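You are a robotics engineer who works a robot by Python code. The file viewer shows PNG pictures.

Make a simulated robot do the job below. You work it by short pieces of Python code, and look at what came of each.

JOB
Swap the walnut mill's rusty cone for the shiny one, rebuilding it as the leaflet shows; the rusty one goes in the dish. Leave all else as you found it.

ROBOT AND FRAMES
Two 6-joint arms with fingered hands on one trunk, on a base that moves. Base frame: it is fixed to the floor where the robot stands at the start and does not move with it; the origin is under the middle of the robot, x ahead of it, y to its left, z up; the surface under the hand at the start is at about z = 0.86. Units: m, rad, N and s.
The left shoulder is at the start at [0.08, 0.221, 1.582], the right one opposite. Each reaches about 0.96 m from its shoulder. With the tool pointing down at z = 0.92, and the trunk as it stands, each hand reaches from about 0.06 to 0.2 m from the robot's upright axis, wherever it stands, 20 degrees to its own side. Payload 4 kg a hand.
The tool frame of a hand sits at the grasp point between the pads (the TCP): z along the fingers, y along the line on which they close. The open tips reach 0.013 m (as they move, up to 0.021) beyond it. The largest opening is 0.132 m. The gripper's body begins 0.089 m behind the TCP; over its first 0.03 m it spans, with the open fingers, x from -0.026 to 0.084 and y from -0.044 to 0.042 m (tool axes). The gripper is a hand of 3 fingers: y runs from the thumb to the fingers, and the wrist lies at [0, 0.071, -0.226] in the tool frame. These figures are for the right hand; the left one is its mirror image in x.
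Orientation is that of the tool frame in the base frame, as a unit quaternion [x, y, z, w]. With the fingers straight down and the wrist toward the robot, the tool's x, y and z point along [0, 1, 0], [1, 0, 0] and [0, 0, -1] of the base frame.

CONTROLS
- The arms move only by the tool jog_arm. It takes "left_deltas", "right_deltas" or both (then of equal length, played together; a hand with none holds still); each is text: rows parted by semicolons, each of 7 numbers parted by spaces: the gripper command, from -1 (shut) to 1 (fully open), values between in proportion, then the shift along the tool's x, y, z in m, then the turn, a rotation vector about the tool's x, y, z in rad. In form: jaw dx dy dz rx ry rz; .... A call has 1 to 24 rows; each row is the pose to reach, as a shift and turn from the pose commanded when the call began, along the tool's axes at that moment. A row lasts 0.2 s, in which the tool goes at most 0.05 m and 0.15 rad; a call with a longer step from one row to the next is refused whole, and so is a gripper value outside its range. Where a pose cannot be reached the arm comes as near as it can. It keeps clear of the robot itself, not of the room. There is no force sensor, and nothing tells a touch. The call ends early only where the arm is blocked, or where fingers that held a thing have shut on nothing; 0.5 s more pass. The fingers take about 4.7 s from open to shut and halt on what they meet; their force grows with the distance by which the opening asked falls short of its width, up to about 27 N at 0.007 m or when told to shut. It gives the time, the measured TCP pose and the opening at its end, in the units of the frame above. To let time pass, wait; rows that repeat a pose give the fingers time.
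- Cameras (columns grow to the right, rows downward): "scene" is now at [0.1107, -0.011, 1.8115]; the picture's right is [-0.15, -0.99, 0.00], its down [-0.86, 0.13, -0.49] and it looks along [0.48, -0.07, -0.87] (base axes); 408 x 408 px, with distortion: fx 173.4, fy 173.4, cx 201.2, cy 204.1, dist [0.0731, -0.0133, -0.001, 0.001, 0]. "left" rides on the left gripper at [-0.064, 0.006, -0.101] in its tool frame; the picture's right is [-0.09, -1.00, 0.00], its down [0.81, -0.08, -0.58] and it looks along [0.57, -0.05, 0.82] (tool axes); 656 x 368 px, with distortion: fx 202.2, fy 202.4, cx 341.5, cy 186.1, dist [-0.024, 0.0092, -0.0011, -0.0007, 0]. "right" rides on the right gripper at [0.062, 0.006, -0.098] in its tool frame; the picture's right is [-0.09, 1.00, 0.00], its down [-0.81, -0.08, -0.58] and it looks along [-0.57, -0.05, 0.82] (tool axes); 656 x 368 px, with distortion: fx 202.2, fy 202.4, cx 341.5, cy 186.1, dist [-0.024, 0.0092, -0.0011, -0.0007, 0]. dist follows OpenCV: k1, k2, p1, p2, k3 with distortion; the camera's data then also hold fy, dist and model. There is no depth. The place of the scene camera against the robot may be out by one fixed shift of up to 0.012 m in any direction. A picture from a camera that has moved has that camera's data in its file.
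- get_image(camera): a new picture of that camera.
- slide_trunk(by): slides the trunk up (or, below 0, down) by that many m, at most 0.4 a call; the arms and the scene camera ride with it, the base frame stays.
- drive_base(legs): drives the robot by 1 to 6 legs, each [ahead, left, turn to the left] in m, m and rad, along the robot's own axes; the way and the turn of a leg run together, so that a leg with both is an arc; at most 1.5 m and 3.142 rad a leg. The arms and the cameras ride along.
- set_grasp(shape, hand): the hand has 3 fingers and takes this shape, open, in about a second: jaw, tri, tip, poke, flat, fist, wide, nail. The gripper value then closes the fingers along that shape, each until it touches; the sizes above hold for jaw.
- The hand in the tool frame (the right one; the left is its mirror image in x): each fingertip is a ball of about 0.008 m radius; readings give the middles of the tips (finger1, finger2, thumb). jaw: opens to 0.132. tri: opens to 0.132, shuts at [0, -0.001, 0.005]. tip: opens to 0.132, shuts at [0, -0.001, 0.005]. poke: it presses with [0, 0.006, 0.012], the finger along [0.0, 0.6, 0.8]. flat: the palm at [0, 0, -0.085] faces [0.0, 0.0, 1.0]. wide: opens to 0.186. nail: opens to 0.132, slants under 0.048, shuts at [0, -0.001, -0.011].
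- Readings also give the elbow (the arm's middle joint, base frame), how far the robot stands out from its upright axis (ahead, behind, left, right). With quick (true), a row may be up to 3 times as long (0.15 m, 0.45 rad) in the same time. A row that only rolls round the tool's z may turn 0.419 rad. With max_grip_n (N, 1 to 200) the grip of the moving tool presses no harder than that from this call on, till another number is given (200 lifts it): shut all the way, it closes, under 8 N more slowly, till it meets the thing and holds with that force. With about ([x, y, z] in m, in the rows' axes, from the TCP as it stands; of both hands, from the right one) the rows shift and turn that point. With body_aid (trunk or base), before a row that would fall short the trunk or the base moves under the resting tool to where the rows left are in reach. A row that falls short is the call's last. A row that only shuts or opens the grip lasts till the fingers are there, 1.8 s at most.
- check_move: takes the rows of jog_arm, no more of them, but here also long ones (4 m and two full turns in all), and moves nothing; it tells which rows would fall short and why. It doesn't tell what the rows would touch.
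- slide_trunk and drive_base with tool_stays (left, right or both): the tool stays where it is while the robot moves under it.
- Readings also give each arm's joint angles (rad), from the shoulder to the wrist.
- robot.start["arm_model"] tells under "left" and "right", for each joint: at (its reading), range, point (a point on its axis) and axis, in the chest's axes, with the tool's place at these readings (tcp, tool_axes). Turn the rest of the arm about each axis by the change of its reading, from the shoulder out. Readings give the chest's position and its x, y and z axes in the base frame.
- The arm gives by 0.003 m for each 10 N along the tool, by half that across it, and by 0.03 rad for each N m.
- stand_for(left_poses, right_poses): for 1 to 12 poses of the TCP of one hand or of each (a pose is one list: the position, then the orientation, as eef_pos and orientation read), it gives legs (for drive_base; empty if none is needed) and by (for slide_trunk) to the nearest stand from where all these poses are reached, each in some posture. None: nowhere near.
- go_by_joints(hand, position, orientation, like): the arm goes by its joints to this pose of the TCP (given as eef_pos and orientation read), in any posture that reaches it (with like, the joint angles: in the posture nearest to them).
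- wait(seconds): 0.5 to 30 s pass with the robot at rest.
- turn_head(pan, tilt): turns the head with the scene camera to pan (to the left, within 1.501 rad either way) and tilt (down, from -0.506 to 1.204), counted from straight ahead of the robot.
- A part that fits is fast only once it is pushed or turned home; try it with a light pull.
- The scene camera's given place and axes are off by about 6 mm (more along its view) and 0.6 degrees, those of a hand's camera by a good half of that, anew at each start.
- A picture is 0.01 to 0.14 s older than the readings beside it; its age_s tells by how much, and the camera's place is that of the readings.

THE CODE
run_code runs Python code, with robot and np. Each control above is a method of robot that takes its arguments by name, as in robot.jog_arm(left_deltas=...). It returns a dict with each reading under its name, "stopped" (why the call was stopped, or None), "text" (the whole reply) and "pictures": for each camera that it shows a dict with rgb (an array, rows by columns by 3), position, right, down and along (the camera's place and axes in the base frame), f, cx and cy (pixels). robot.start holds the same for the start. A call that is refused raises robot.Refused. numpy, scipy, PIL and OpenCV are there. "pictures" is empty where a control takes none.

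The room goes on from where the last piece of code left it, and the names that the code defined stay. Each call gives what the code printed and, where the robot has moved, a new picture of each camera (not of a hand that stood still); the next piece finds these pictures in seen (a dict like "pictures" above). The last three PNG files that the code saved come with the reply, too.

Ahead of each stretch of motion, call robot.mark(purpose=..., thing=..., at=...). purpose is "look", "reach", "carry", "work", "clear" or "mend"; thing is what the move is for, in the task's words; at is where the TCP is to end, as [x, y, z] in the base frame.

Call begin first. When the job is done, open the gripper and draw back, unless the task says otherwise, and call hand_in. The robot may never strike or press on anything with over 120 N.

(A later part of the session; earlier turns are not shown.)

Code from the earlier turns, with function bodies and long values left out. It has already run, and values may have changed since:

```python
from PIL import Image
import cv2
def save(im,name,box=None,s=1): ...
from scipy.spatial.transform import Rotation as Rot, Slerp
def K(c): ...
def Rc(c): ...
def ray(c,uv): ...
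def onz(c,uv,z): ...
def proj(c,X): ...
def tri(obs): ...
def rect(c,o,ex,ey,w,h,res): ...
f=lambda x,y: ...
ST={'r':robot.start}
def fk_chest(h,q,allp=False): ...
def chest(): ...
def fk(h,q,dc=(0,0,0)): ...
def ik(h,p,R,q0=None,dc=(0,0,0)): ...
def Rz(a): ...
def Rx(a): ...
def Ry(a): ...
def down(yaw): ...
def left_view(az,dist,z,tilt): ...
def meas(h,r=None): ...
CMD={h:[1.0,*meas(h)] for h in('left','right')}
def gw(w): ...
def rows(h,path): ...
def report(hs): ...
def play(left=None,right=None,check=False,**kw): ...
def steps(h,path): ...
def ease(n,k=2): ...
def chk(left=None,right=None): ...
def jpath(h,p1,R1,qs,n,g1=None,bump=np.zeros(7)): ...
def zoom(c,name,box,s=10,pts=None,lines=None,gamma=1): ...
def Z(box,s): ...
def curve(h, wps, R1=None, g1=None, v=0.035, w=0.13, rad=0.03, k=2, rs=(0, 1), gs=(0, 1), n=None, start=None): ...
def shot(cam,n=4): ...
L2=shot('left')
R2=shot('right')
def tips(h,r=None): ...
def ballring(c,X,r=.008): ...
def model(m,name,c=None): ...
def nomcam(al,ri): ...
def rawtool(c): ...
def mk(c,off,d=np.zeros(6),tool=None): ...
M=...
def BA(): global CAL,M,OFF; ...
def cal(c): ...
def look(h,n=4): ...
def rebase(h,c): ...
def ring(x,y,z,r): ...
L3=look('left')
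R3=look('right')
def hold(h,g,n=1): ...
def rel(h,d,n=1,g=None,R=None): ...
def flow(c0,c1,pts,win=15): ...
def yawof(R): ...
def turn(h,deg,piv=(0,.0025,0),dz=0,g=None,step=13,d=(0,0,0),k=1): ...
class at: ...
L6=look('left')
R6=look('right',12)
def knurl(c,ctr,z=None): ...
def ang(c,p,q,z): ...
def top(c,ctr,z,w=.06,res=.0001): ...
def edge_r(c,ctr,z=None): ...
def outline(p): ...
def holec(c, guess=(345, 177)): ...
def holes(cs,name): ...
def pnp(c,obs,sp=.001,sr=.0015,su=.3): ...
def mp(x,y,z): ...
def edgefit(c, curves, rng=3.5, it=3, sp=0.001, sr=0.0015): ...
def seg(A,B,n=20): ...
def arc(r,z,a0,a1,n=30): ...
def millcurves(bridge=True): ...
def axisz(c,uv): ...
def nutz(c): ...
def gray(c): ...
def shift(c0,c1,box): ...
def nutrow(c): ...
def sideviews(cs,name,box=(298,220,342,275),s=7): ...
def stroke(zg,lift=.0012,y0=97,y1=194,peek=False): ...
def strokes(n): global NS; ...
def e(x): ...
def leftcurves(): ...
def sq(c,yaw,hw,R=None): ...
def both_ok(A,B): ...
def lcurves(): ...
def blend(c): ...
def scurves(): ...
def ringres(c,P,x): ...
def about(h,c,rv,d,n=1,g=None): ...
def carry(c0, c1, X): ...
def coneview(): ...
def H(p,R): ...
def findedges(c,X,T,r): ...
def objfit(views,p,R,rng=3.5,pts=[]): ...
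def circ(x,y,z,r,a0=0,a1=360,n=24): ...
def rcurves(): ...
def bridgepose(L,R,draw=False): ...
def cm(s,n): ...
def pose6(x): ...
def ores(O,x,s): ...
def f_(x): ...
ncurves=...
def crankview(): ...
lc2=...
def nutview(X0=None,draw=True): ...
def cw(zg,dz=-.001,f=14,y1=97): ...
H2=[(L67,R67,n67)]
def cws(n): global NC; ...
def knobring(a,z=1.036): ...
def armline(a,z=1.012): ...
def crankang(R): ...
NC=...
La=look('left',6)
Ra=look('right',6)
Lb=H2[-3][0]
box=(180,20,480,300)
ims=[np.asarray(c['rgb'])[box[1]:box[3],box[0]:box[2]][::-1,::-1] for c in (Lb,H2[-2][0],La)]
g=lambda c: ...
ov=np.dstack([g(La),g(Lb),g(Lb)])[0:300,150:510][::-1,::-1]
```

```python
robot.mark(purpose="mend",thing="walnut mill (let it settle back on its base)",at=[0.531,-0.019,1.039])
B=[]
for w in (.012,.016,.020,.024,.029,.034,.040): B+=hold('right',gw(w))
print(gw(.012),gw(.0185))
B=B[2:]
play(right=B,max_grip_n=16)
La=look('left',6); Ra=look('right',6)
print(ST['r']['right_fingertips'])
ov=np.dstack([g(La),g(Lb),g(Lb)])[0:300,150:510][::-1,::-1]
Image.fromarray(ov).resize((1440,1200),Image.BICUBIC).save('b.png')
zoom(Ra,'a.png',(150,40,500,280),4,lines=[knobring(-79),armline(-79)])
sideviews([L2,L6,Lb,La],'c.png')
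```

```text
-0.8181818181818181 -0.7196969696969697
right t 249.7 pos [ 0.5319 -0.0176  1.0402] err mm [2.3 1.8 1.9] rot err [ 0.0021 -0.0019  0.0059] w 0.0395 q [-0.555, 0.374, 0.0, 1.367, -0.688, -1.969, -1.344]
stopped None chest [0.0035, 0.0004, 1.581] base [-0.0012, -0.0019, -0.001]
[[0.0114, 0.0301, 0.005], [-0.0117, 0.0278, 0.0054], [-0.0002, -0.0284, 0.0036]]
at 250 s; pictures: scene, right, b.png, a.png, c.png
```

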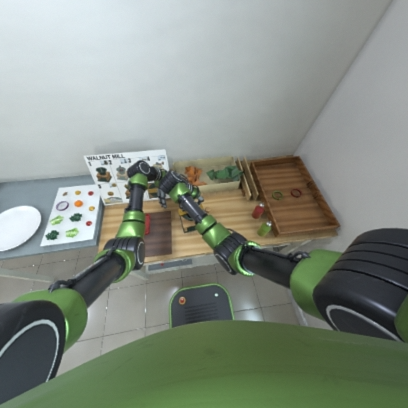

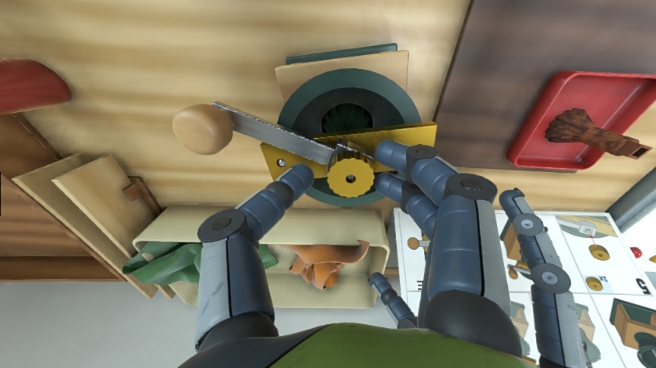

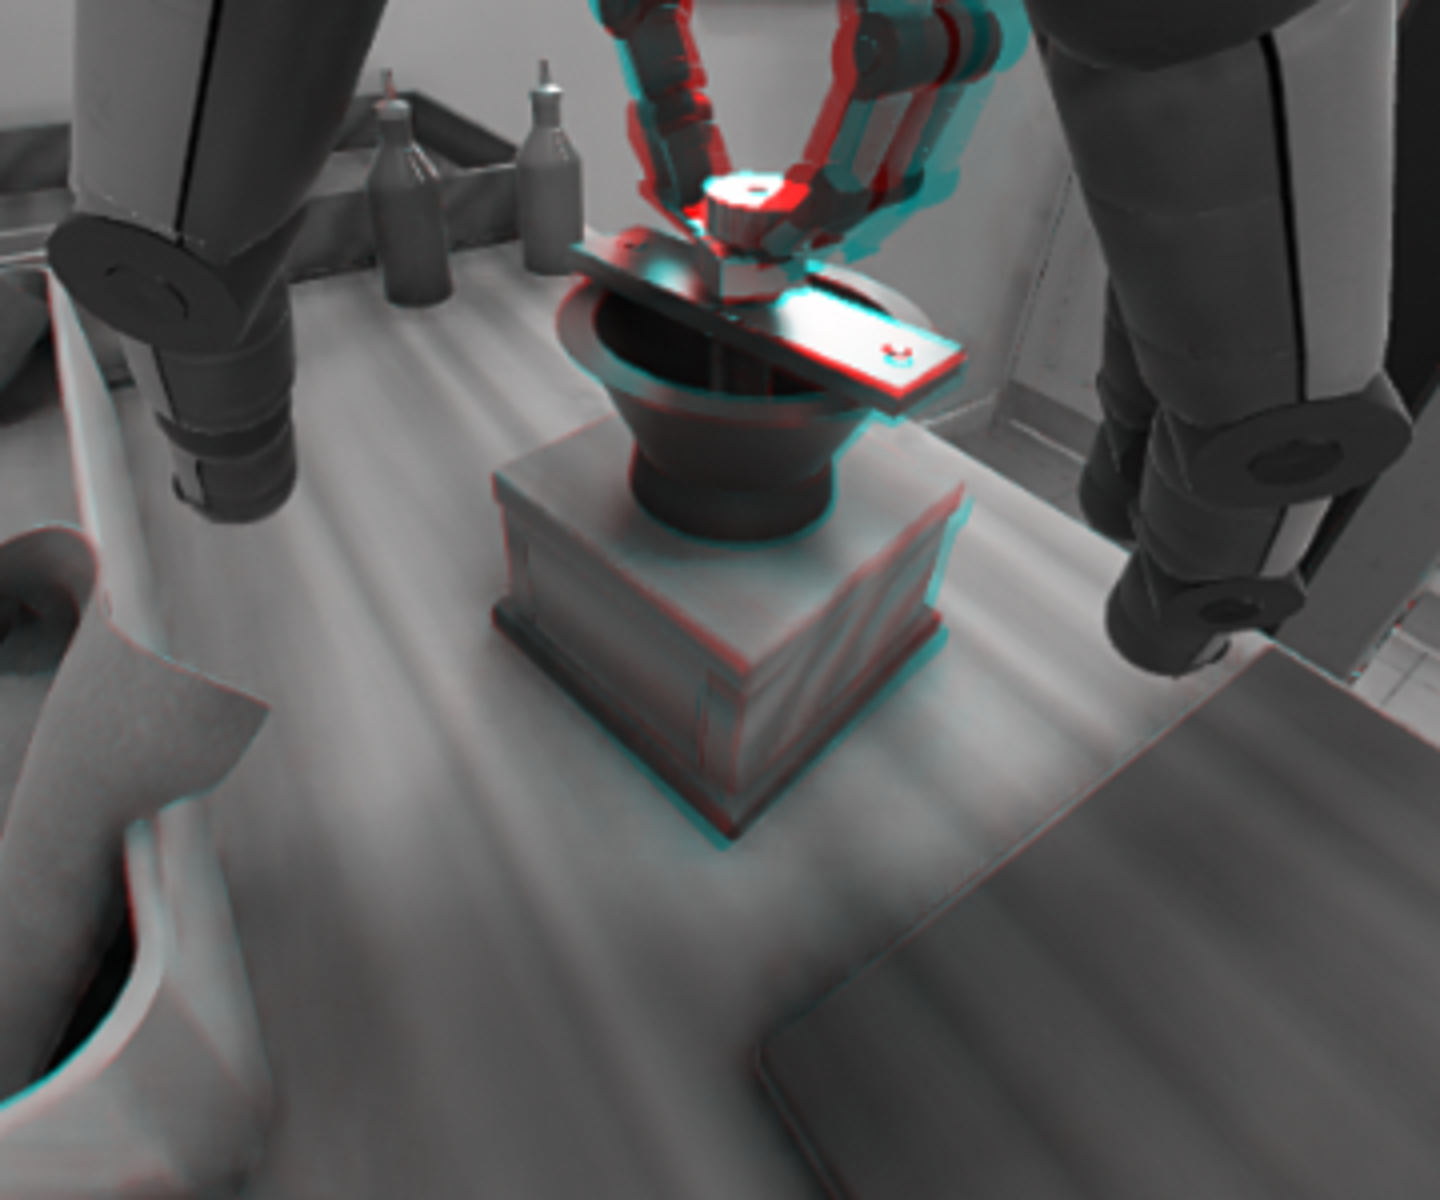

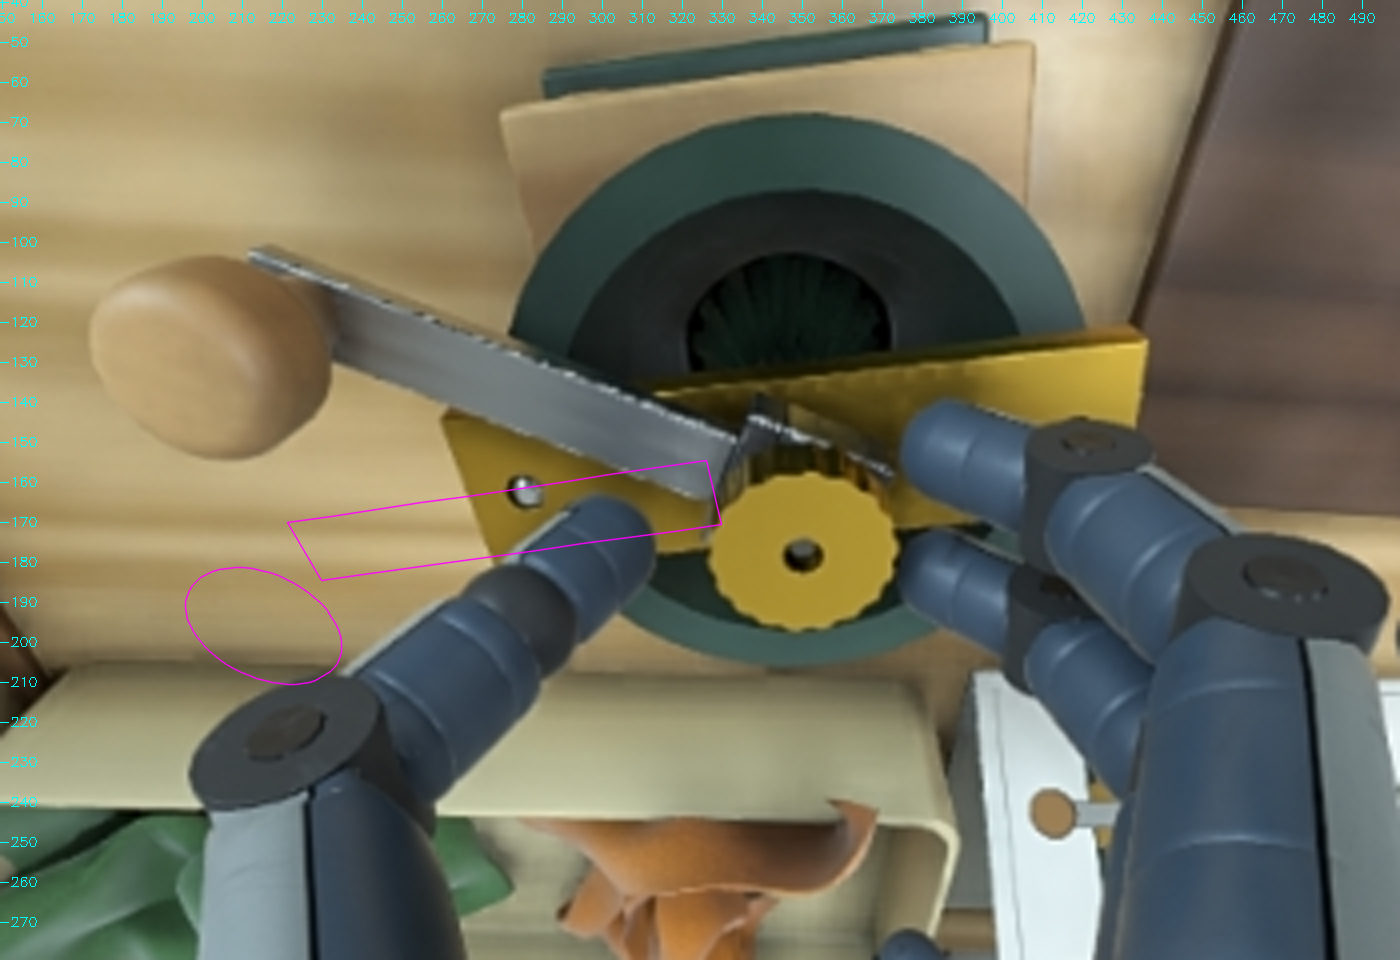

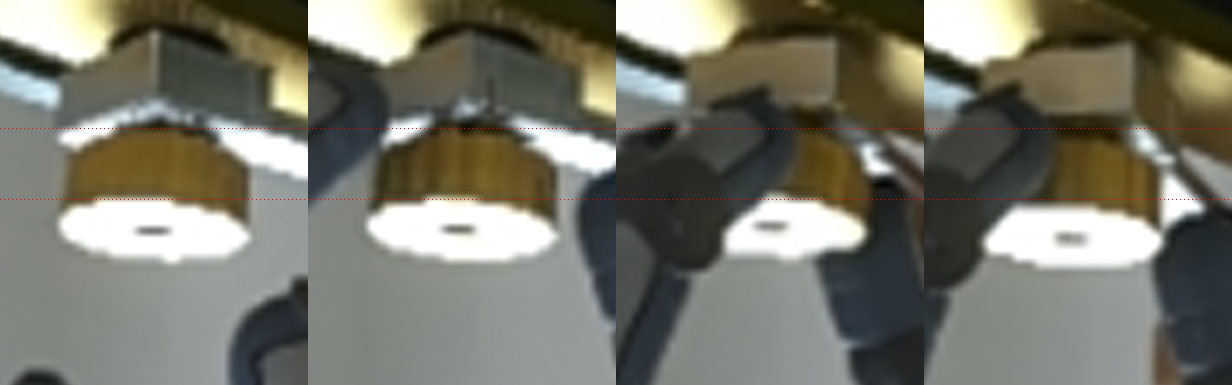

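```python
print({k:round(float(v),4) for k,v in M.items()})
zoom(Ra,'a.png',(240,35,450,215),6,lines=[outline('br'),outline('bx')])
zoom(La,'b.png',(255,80,395,270),6,gamma=.8,lines=[outline('br'),outline('bx')])
```

```text
{'x': 0.5312, 'y': -0.0167, 'yaw': 11.011, 'zc': 1.0316, 'zb': 1.0011, 'pin': 0.0519, 'bw': 0.0166, 'bl': 0.0632, 'xw': 0.0589, 'xl': 0.0588, 'zx': 0.9315, 'cx': 0.4166, 'cy': 0.1921, 'cz': 0.9468, 'ty': 0.0011, 'tz': 0.0081}
at 250 s; pictures: a.png, b.png
```

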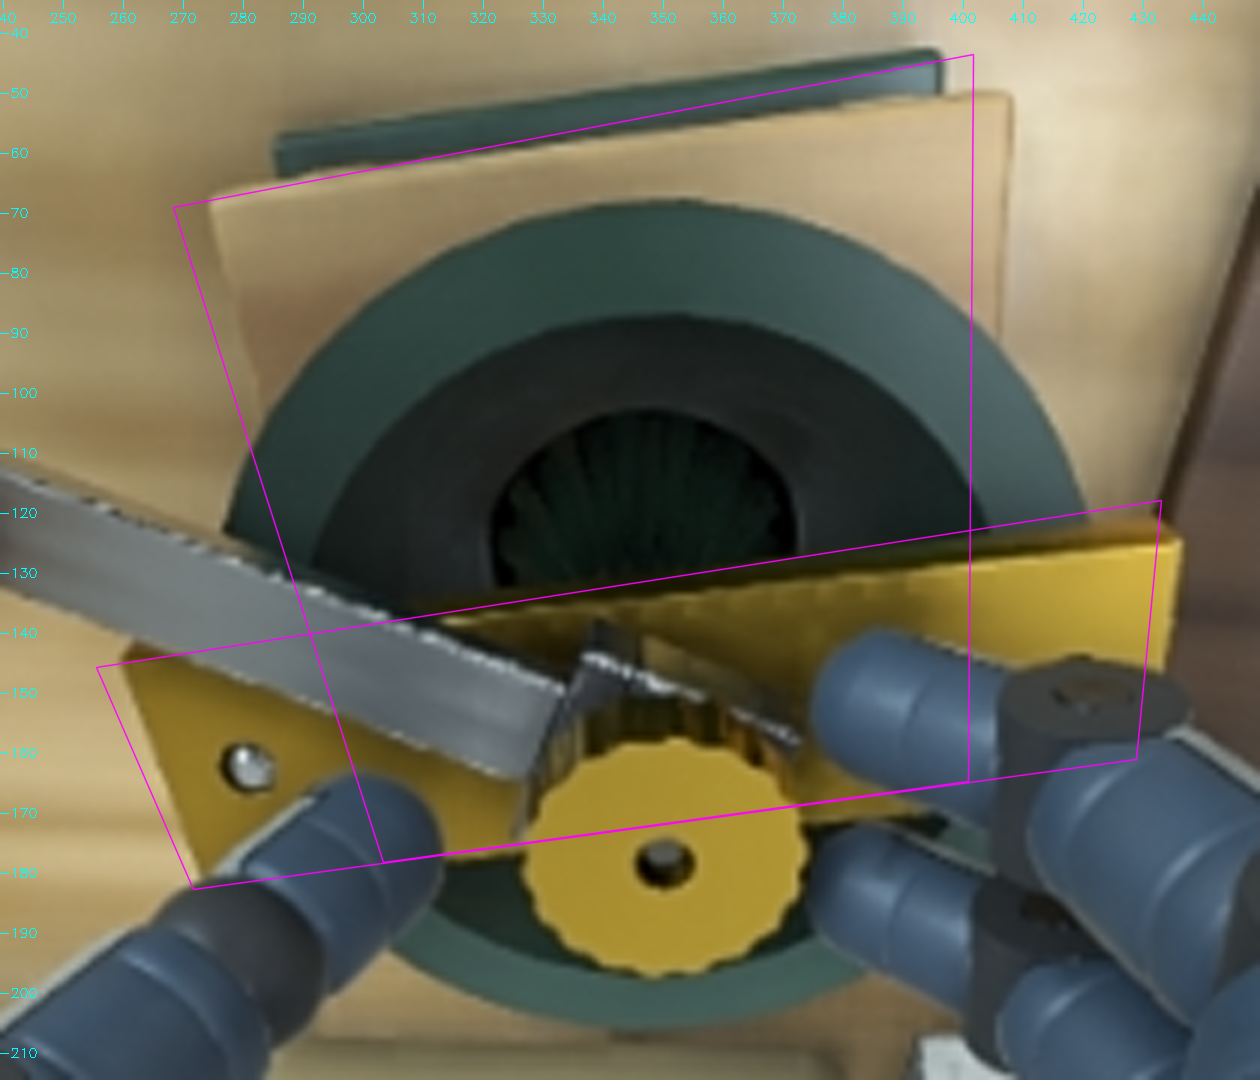

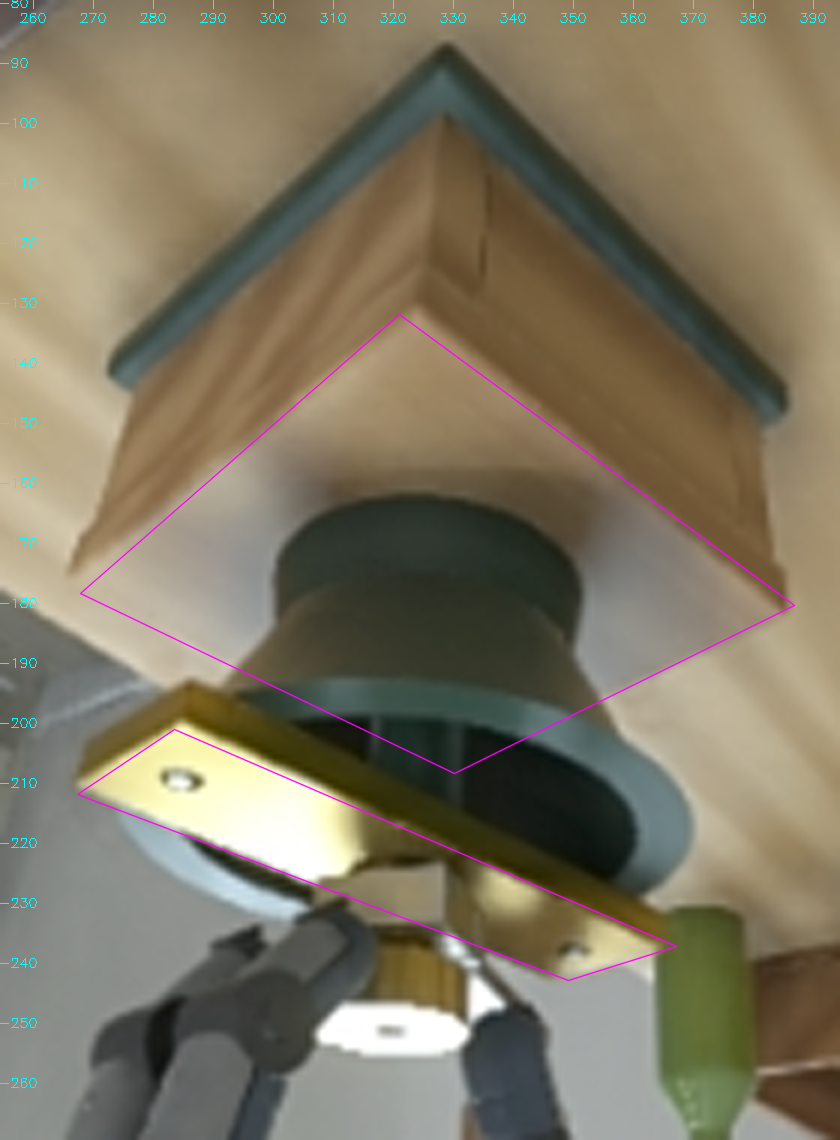

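```python
M0=dict(M)
def tomill(cs): return [(c-mp(0,0,0.95))@Rz(M['yaw']) for c in cs]
CR,CL=tomill(ncurves()),tomill(lc2())
p,Rm,res=objfit([(Ra,CR),(La,CL)],mp(0,0,.95)+[0,.003,0],Rz(8),3.5)
print(p,np.degrees(Rot.from_matrix(Rm).as_rotvec()).round(2),res)
M['x'],M['y'],M['yaw']=p[0],p[1],np.degrees(np.arctan2(Rm[1,0],Rm[0,0]))
def holec(c,guess=(348,178),_f=holec): return _f(c,guess)
for i in range(3): Ln,Rn,pn=nutview()
print('ribs',knurl(Rn,holec(Rn)),'crank',crankang(Rn))
print([knurl(h[1],holec(h[1])) for h in H2[-9:-2]])
# the same measure on the original pictures
def nutmeas(L,R):
    y=yawof(R['tool'][1]); L=edgefit(L,lc2()); R=edgefit(R,rcurves() if y>150 else ncurves())
    X0=mp(0,0,M['zc']); h=holec(R,proj(R,X0)); a0=y-194
    NRr=[circ(0,0,0,.0031),circ(0,0,0,.0146,-125+a0,-20+a0,20),circ(0,0,0,.0146,50+a0,135+a0,20)]
    NLl=[circ(0,0,0,.0146,-20,60,15),circ(0,0,0,.0146,180,290,15)]
    p,Rn,res=objfit([(R,NRr),(L,NLl)],X0,np.eye(3),2.5,pts=[(R,[0,0,0],h)])
    return ((p-X0)*1e3).round(2),res,L,R
o=nutmeas(Ln,Rn); print('now',o[:2]); Lnow,Rnow=o[2:]
M1=dict(M); M.update(M0)
for a,b in((L2,R2),(L3,R3),(L6,R6)):
    o=nutmeas(cal(a) if 'tool' not in a else a,cal(b) if 'tool' not in b else b); print('orig',o[:2])
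Lor,Ror=o[2:]
def unwrap(c,a0=-20,a1=110,r=.0148,z0=1.005,z1=1.040):
    A,Zz=np.meshgrid(np.radians(np.linspace(a0,a1,400)),np.linspace(z1,z0,700)); ctr=mp(0,0,0)
    uv=proj(c,np.c_[ctr[0]+r*np.cos(A.ravel()),ctr[1]+r*np.sin(A.ravel()),Zz.ravel()]).astype(np.float32).reshape(700,400,2)
    return cv2.remap(np.asarray(c['rgb']),uv[...,0],uv[...,1],cv2.INTER_CUBIC)
uo=unwrap(Lor); M.update(M1); un=unwrap(Lnow)
Image.fromarray(np.hstack([uo,un,np.hstack([uo[:,:200],un[:,200:]])])).save('c.png')
```

```text
[ 0.533  -0.0136  0.9511] [-0.15  0.27  8.18] ([149, 139], 0.11)
tool [ 0.5311 -0.0184  1.0388] hole px [350.11 178.29] nut off mm [-0.61  0.03  0.46] tilt [0.9 1.1] ([64, 30], 0.18)
tool [ 0.5311 -0.0184  1.0387] hole px [350.11 178.3 ] nut off mm [-0.6   0.03  0.44] tilt [0.9 1. ] ([64, 30], 0.18)
tool [ 0.5311 -0.0184  1.0387] hole px [350.11 178.3 ] nut off mm [-0.62  0.02  0.45] tilt [0.9 1. ] ([64, 30], 0.17)
ribs (15478, 17.7) crank (-111, np.float64(1.0))
[(18487, 17.8), (16611, 1.6), (14335, 6.4), (15710, 8.9), (15701, 13.7), (18477, 17.9), (15631, 1.6)]
now (array([-0.63,  0.02,  0.45]), ([64, 30], 0.19))
orig (array([ 0.08, -0.37,  0.65]), ([48, 30], 0.18))
orig (array([ 0.09, -0.12,  0.49]), ([63, 30], 0.18))
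orig (array([-0.04, -0.07,  0.51]), ([64, 30], 0.19))
at 250 s; pictures: a.png, b.png, c.png
```

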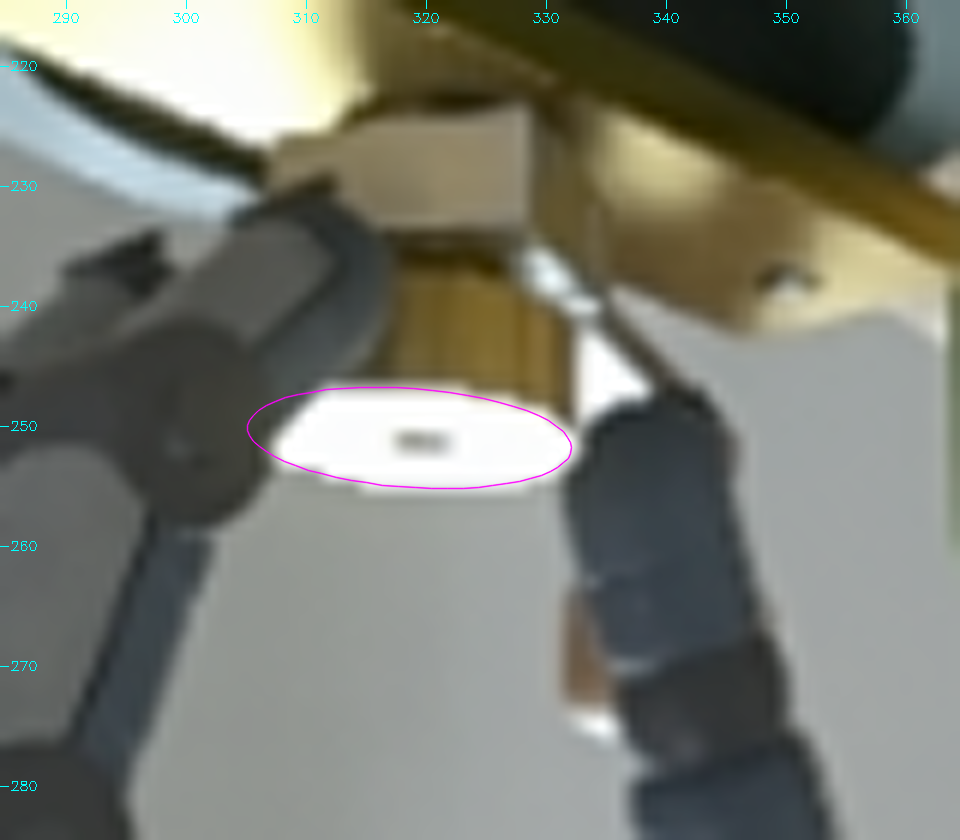

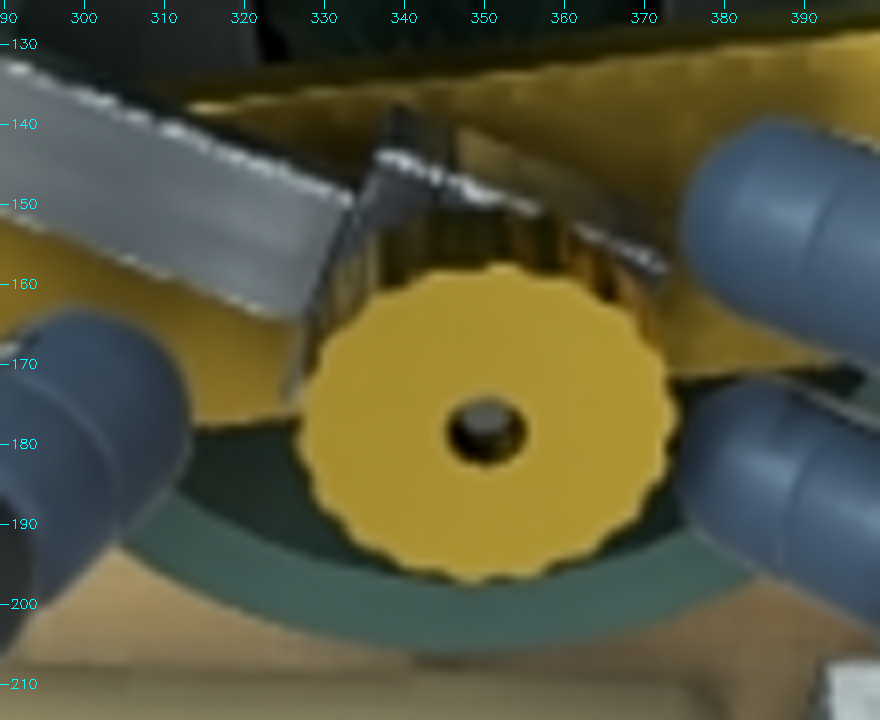

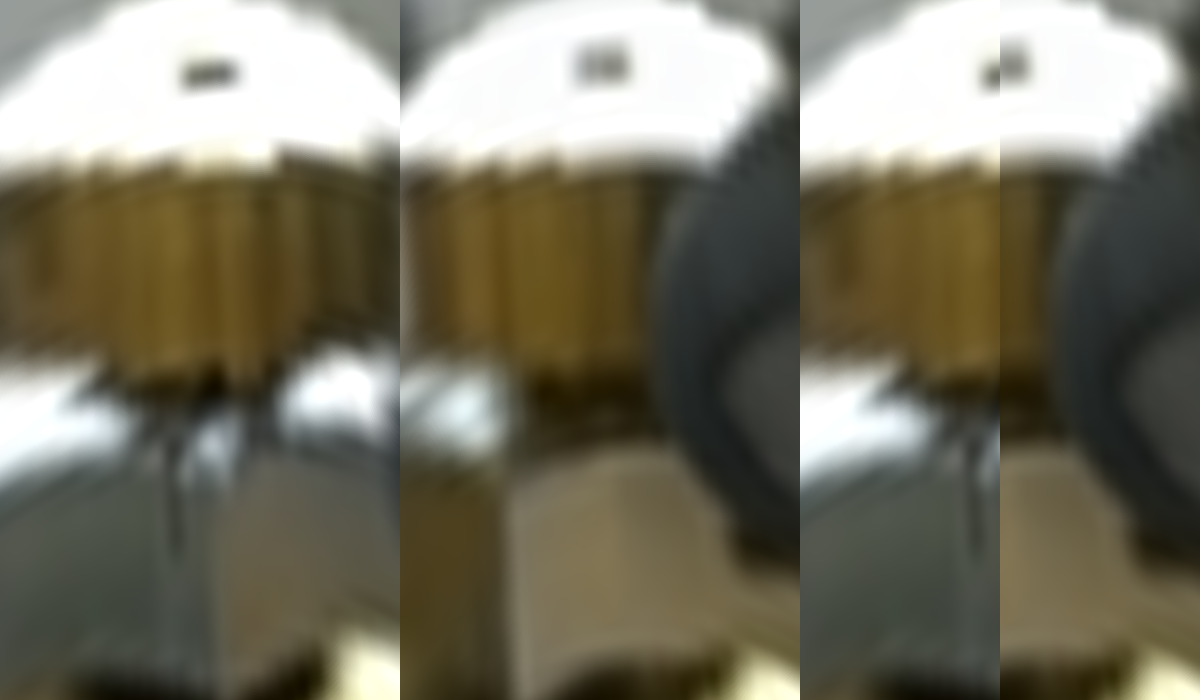

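```python
M.update(M0); print('orig ribs',[knurl(c,holec(c,proj(c,mp(0,0,M['zc'])))) for c in (edgefit(cal(R2),rcurves()),edgefit(cal(R3),rcurves()))]); M.update(M1)
robot.mark(purpose="work",thing="knurled nut (light pull to check that it holds)",at=[0.533,-0.016,1.041])
B=rel('right',(.0014,.003,0),1,g=gw(.034))
with at('right',B[-1]): B+=hold('right',-1)
with at('right',B[-1]): B+=rel('right',(0,0,.002),2)
play(right=B,max_grip_n=10)
Lp,Rp,pp=nutview(); print('ribs',knurl(Rp,holec(Rp)),'crank',crankang(Rp),ST['r']['right_fingertips'])
print(shift(La,Lp,(285,85,375,140)),shift(La,Lp,(270,190,310,220)),shift(La,Lp,(360,220,420,280)))
```

```text
orig ribs [(7321, 3.5), (3543, 4.9)]
right t 251.5 pos [ 0.5336 -0.0148  1.0399] err mm [ 2.6  1.6 -0.4] rot err [0.002  0.0001 0.0059] w 0.0237 q [-0.555, 0.382, 0.0, 1.358, -0.686, -1.969, -1.342]
stopped None chest [0.0046, 0.0016, 1.5825] base [-0.0012, -0.002, -0.001]
tool [ 0.5333 -0.0159  1.039 ] hole px [346.38 175.12] nut off mm [-0.65  0.07  0.5 ] tilt [0.8 1.3] ([64, 26], 0.11)
ribs (17415, 17.8) crank (-112, np.float64(1.0)) [[0.0119, 0.0202, 0.0052], [-0.0116, 0.0188, 0.0044], [-0.0004, -0.0191, 0.0028]]
[-0.3934  0.5908] [-0.3281  0.5177] [-0.2711  0.0852]
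at 252 s; pictures: scene, right, a.png, b.png
```

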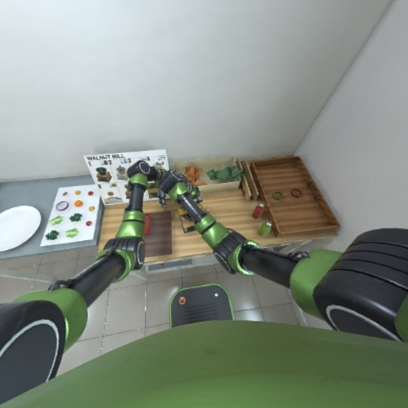

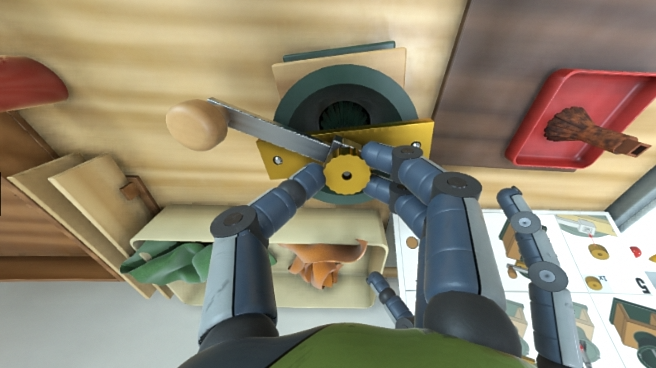

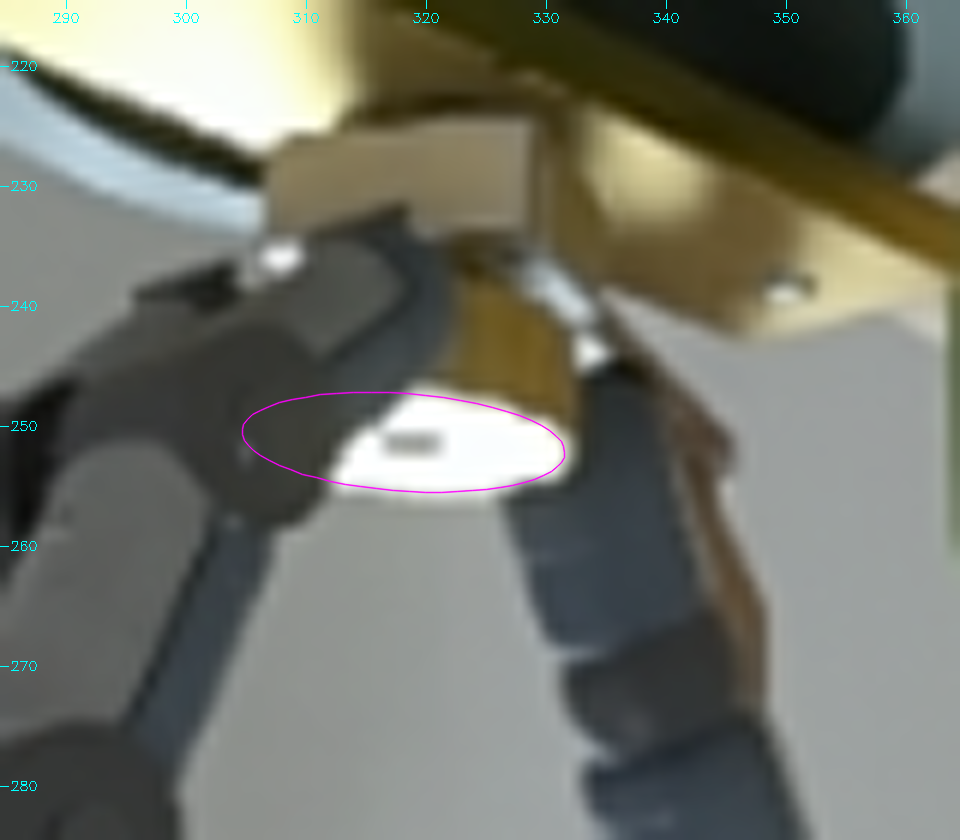

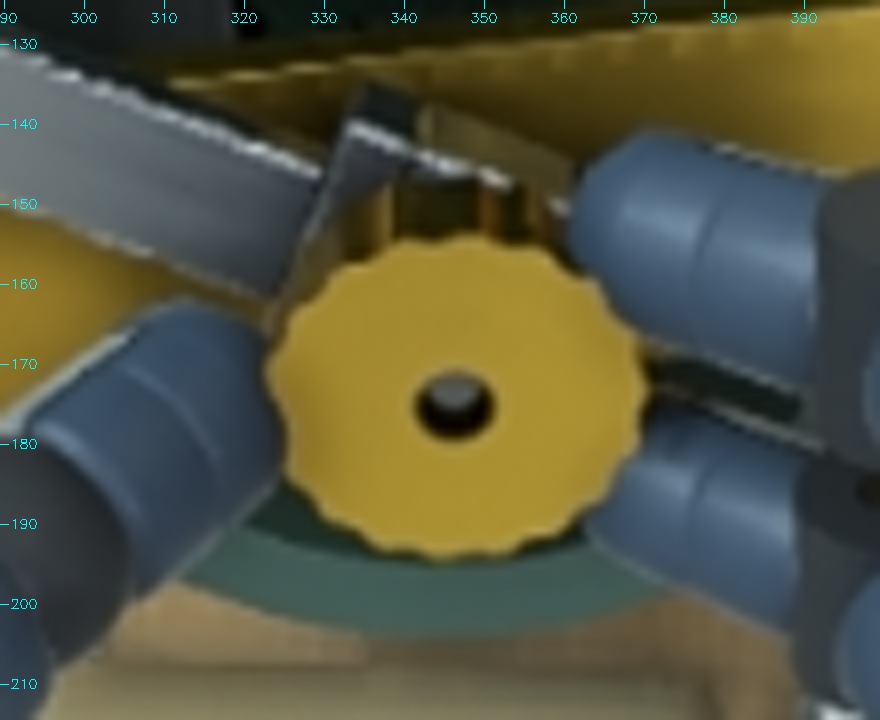

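```python
c0=mp(0,0,0)
def pol(a,r,z): return np.array([c0[0]+r*np.cos(np.radians(a)),c0[1]+r*np.sin(np.radians(a)),z])
ls=[ring(*pol(-111.5,.085,z),.012) for z in(1.028,1.036,1.042)]+[armline(-111.5)]
zoom(Rp,'a.png',(150,80,340,190),7,lines=ls)
zoom(Lp,'b.png',(300,220,380,290),12,gamma=.7,lines=ls)
M.update(M0); c0=mp(0,0,0)
zoom(Lor,'c.png',(320,220,400,290),12,gamma=.8,lines=[ring(*pol(-79,.085,z),.012) for z in(1.020,1.028,1.036,1.042)]); M.update(M1); c0=mp(0,0,0)
```

```text
at 252 s; pictures: a.png, b.png, c.png
```

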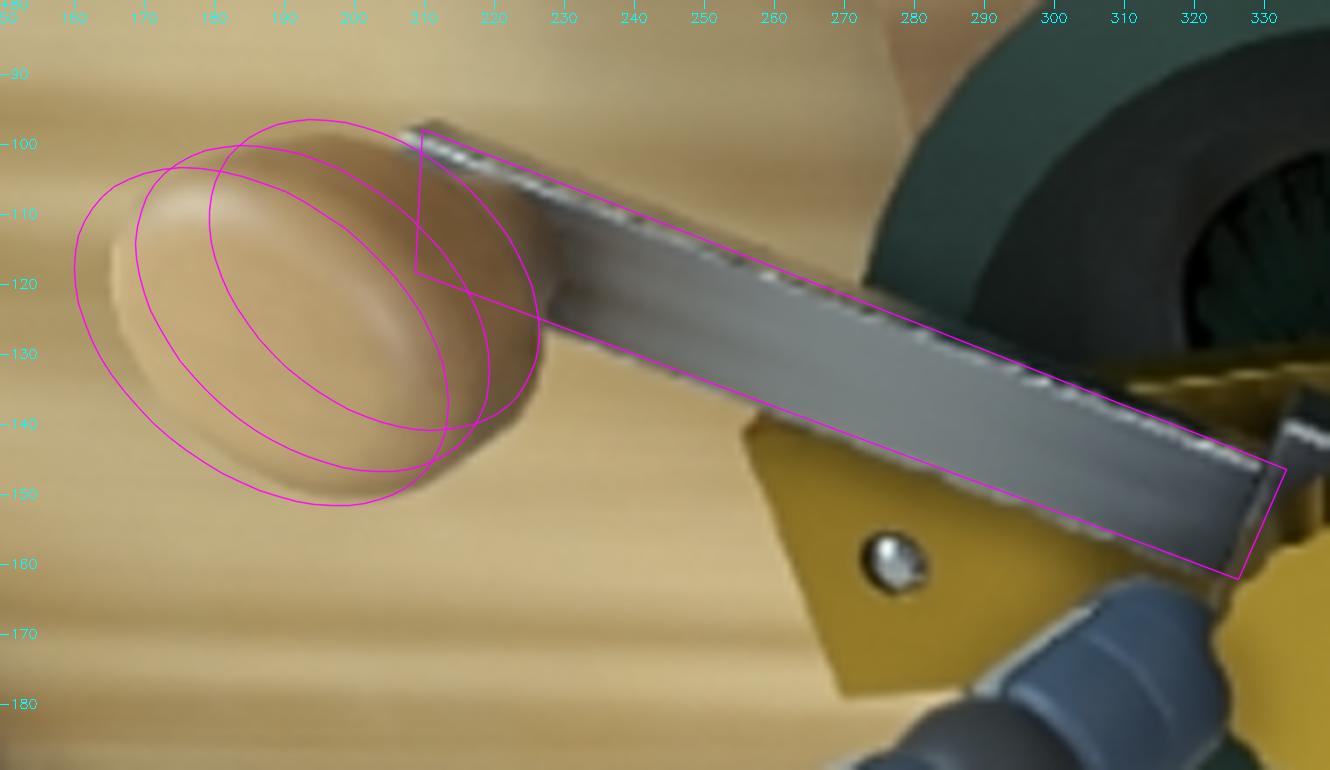

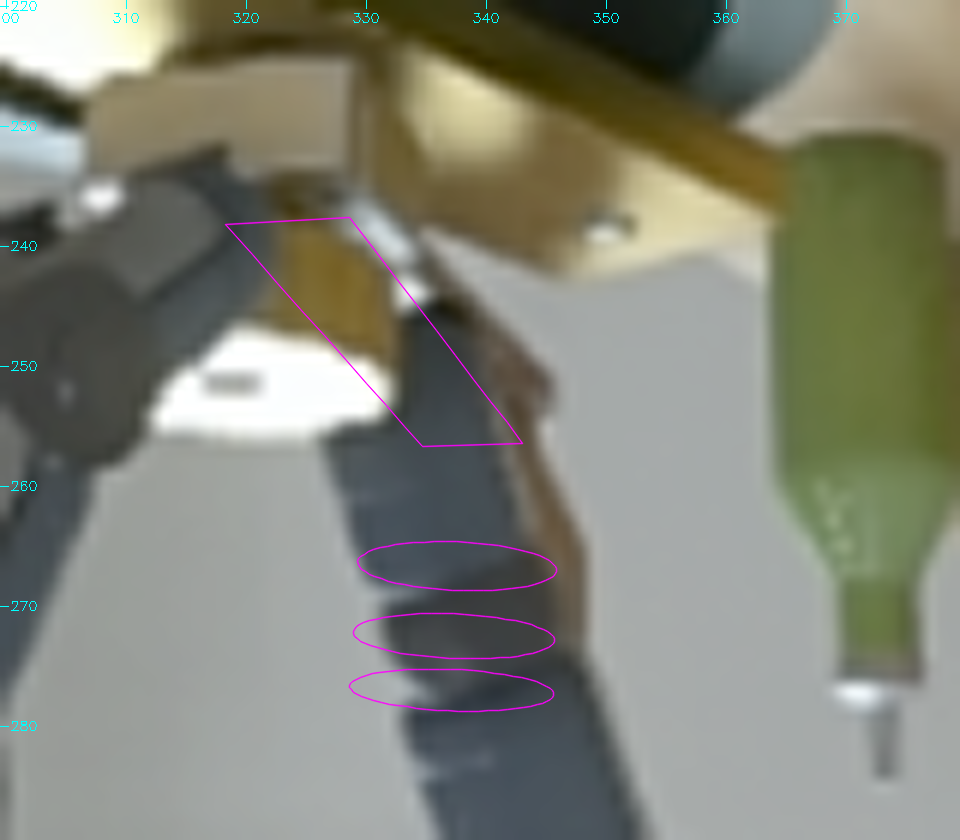

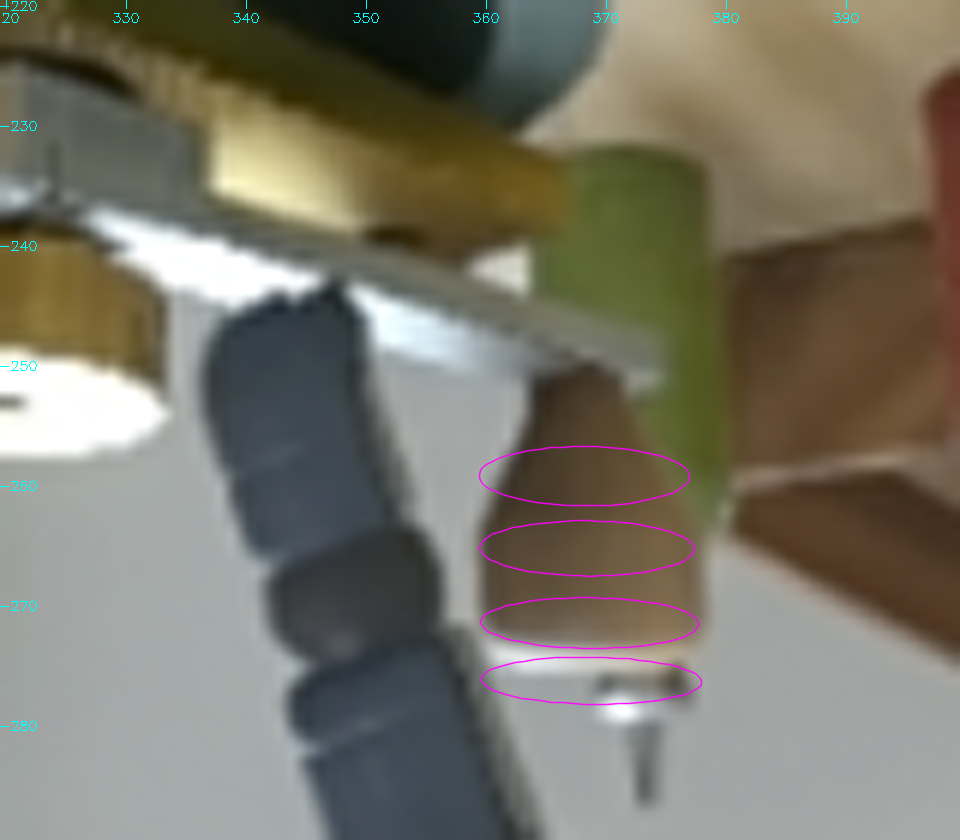

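```python
def kp(a,z=1.0445):
    R=down(a+270); return (gw(.044),pol(a,.085,z)-R@np.array([0,.014,0])-[.001,0,0],R)
g0,p0,R0k=kp(-117)
B=hold('right',gw(.038))
with at('right',B[-1]):
    s=CMD['right'][1]
    B+=curve('right',[(s[0],s[1],1.072),(p0[0],p0[1],1.072),p0],R1=R0k,g1=g0,rad=.012,rs=(.12,.85),gs=(0,.3),n=12)
B+=[kp(a) for a in(-113,-109,-105)]
chk(right=B+[kp(a) for a in np.arange(-101,-80,4)])
print([np.round(b[1],3).tolist() for b in B])
```

```text
right 22 [0.013 0.134] every row is in reach
right fingertips at the last pose, as now bent (base frame): [[0.544, -0.11, 1.04], [0.541, -0.086, 1.04], [0.58, -0.092, 1.043]]
[[0.531, -0.016, 1.04], [0.531, -0.016, 1.045], [0.531, -0.016, 1.054], [0.531, -0.018, 1.067], [0.527, -0.029, 1.072], [0.523, -0.041, 1.072], [0.519, -0.054, 1.072], [0.515, -0.067, 1.072], [0.511, -0.079, 1.072], [0.507, -0.092, 1.07], [0.506, -0.096, 1.058], [0.506, -0.096, 1.049], [0.506, -0.096, 1.044], [0.512, -0.097, 1.044], [0.518, -0.098, 1.044], [0.523, -0.099, 1.044]]
at 252 s; pictures: scene
```

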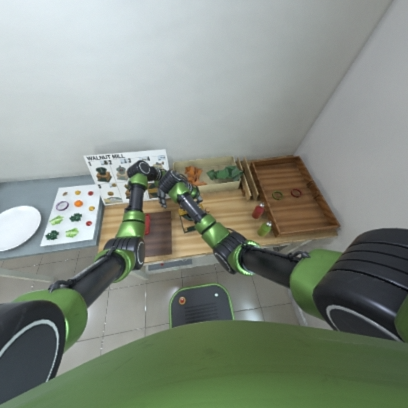

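```python
robot.mark(purpose="work",thing="crank (turn it back along the bridge, as in the leaflet)",at=[round(float(x),3) for x in kp(-81.8)[1]])
play(right=B)
Lk=look('left',6); Rk=look('right',6)
p,Rm,res=objfit([(Lk,CL)],mp(0,0,.95),Rz(M['yaw']),3.5); print(p,np.degrees(Rot.from_matrix(Rm).as_rotvec()).round(2),res)
ov=np.dstack([g(Lk),g(Lp),g(Lp)])[60:310,220:460][::-1,::-1]
Image.fromarray(ov).resize((960,1000),Image.BICUBIC).save('b.png')
zoom(Lk,'a.png',(280,200,400,300),9,gamma=.8,lines=[knobring(-105),armline(-105)])
print(proj(Rk,mp(0,0,M['zc'])))
```

```text
right t 256.6 pos [ 0.5258 -0.0999  1.044 ] err mm [ 2.3 -0.6 -0.5] rot err [ 0.0024 -0.0032  0.0052] w 0.0441 q [-0.356, 0.059, 0.0, 1.803, -0.398, -1.278, -2.527]
stopped None chest [0.0046, 0.0005, 1.5804] base [-0.0012, -0.002, -0.001]
[ 0.5307 -0.0149  0.95  ] [ 0.13 -0.13  8.1 ] ([140], 0.18)
[368.6835 252.2845]
at 257 s; pictures: scene, right, b.png, a.png
```

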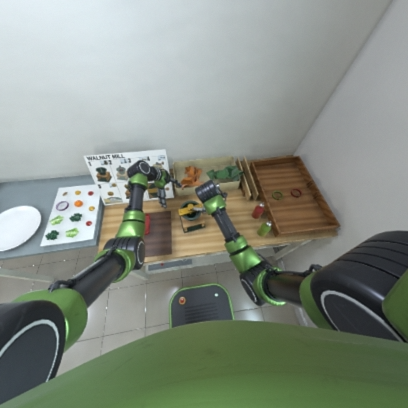

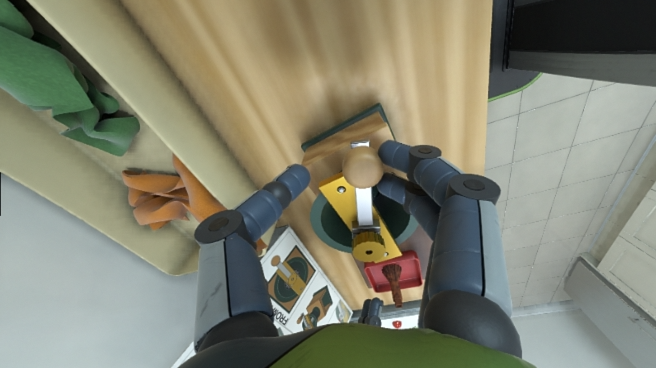

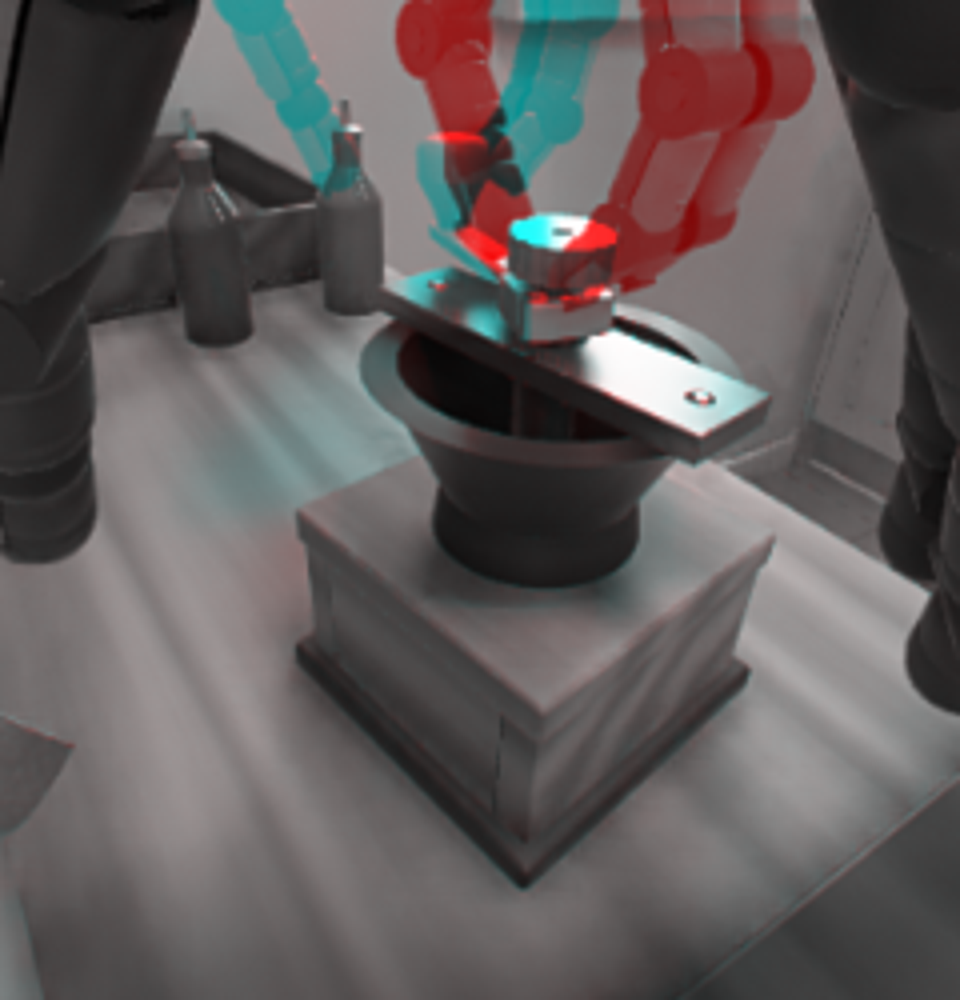

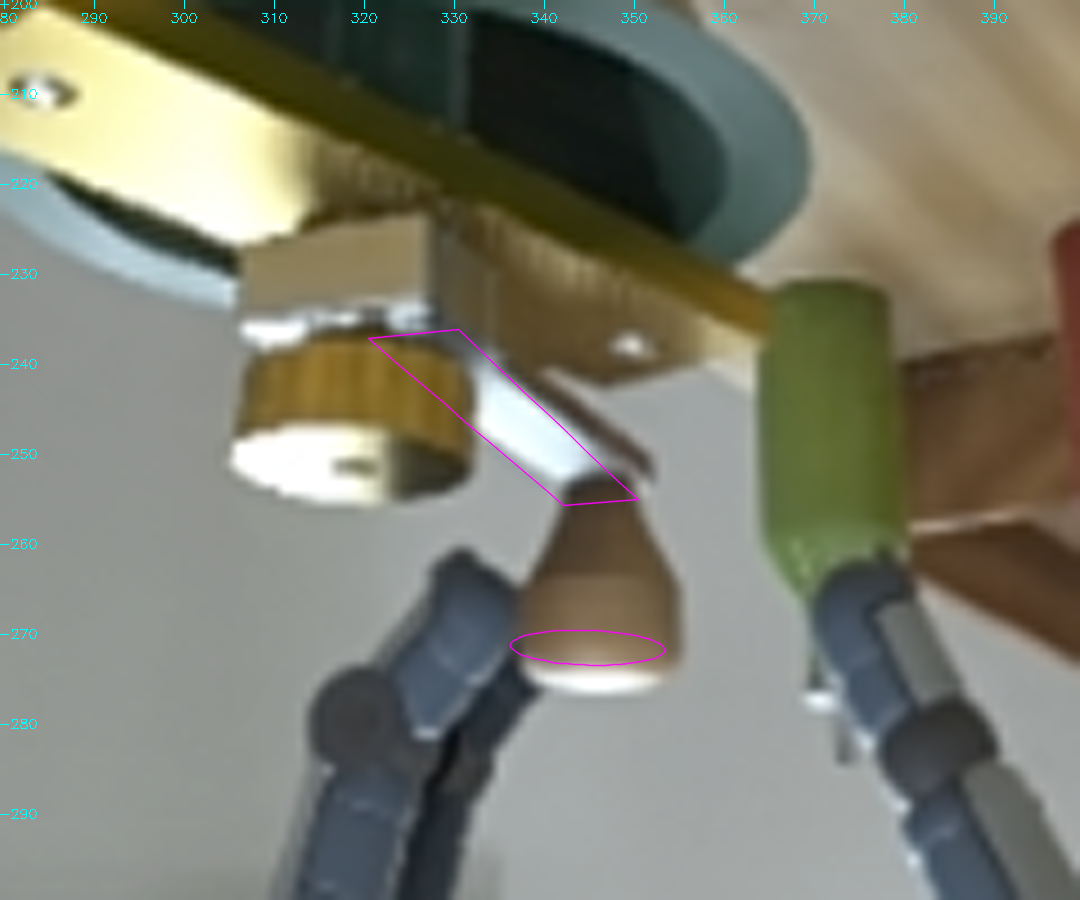

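```python
def topview(c,ctr,z,h=.022,n=440):
    X=onz(c,ctr,z); u,v=np.meshgrid(np.linspace(h,-h,n),np.linspace(h,-h,n))
    uv=proj(c,X+np.c_[v.ravel(),u.ravel(),0*u.ravel()]).astype(np.float32).reshape(n,n,2)
    return cv2.remap(np.asarray(c['rgb']),uv[...,0],uv[...,1],cv2.INTER_CUBIC)
hk=holec(Rk,proj(Rk,mp(0,0,M['zc']))); print('ribs at -105',knurl(Rk,hk))
play(right=[kp(a) for a in (-102,-97,-92,-87.5,-84,-82)])
Lk2=look('left',6); Rk2=look('right',6)
hk2=holec(Rk2,proj(Rk2,mp(0,0,M['zc']))); print('ribs at -82',knurl(Rk2,hk2))
Lk2=edgefit(Lk2,lc2()); Lk=edgefit(Lk,lc2())
zoom(Lk2,'a.png',(260,180,400,300),8,gamma=.8,lines=[knobring(-81.8),armline(-81.8)])
zoom(Rk2,'b.png',(290,110,430,290),6)
Image.fromarray(np.vstack([np.hstack([topview(Rp,holec(Rp),M['zc'],n=400),topview(Rk,hk,M['zc'],n=400),topview(Rk2,hk2,M['zc'],n=400)]),np.hstack([uo,unwrap(Lk),unwrap(Lk2)])])).save('c.png')
```

```text
ribs at -105 (1746, 0.2)
right t 258.2 pos [ 0.5606 -0.0948  1.0454] err mm [3.  1.  0.9] rot err [ 0.0015 -0.0013 -0.0008] w 0.044 q [-0.278, 0.12, 0.0, 1.731, -0.096, -1.155, -2.997]
stopped None chest [0.005, 0.0004, 1.5804] base [-0.0012, -0.002, -0.001]
ribs at -82 (1221, 18.3)
at 258 s; pictures: scene, right, a.png, b.png, c.png
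```

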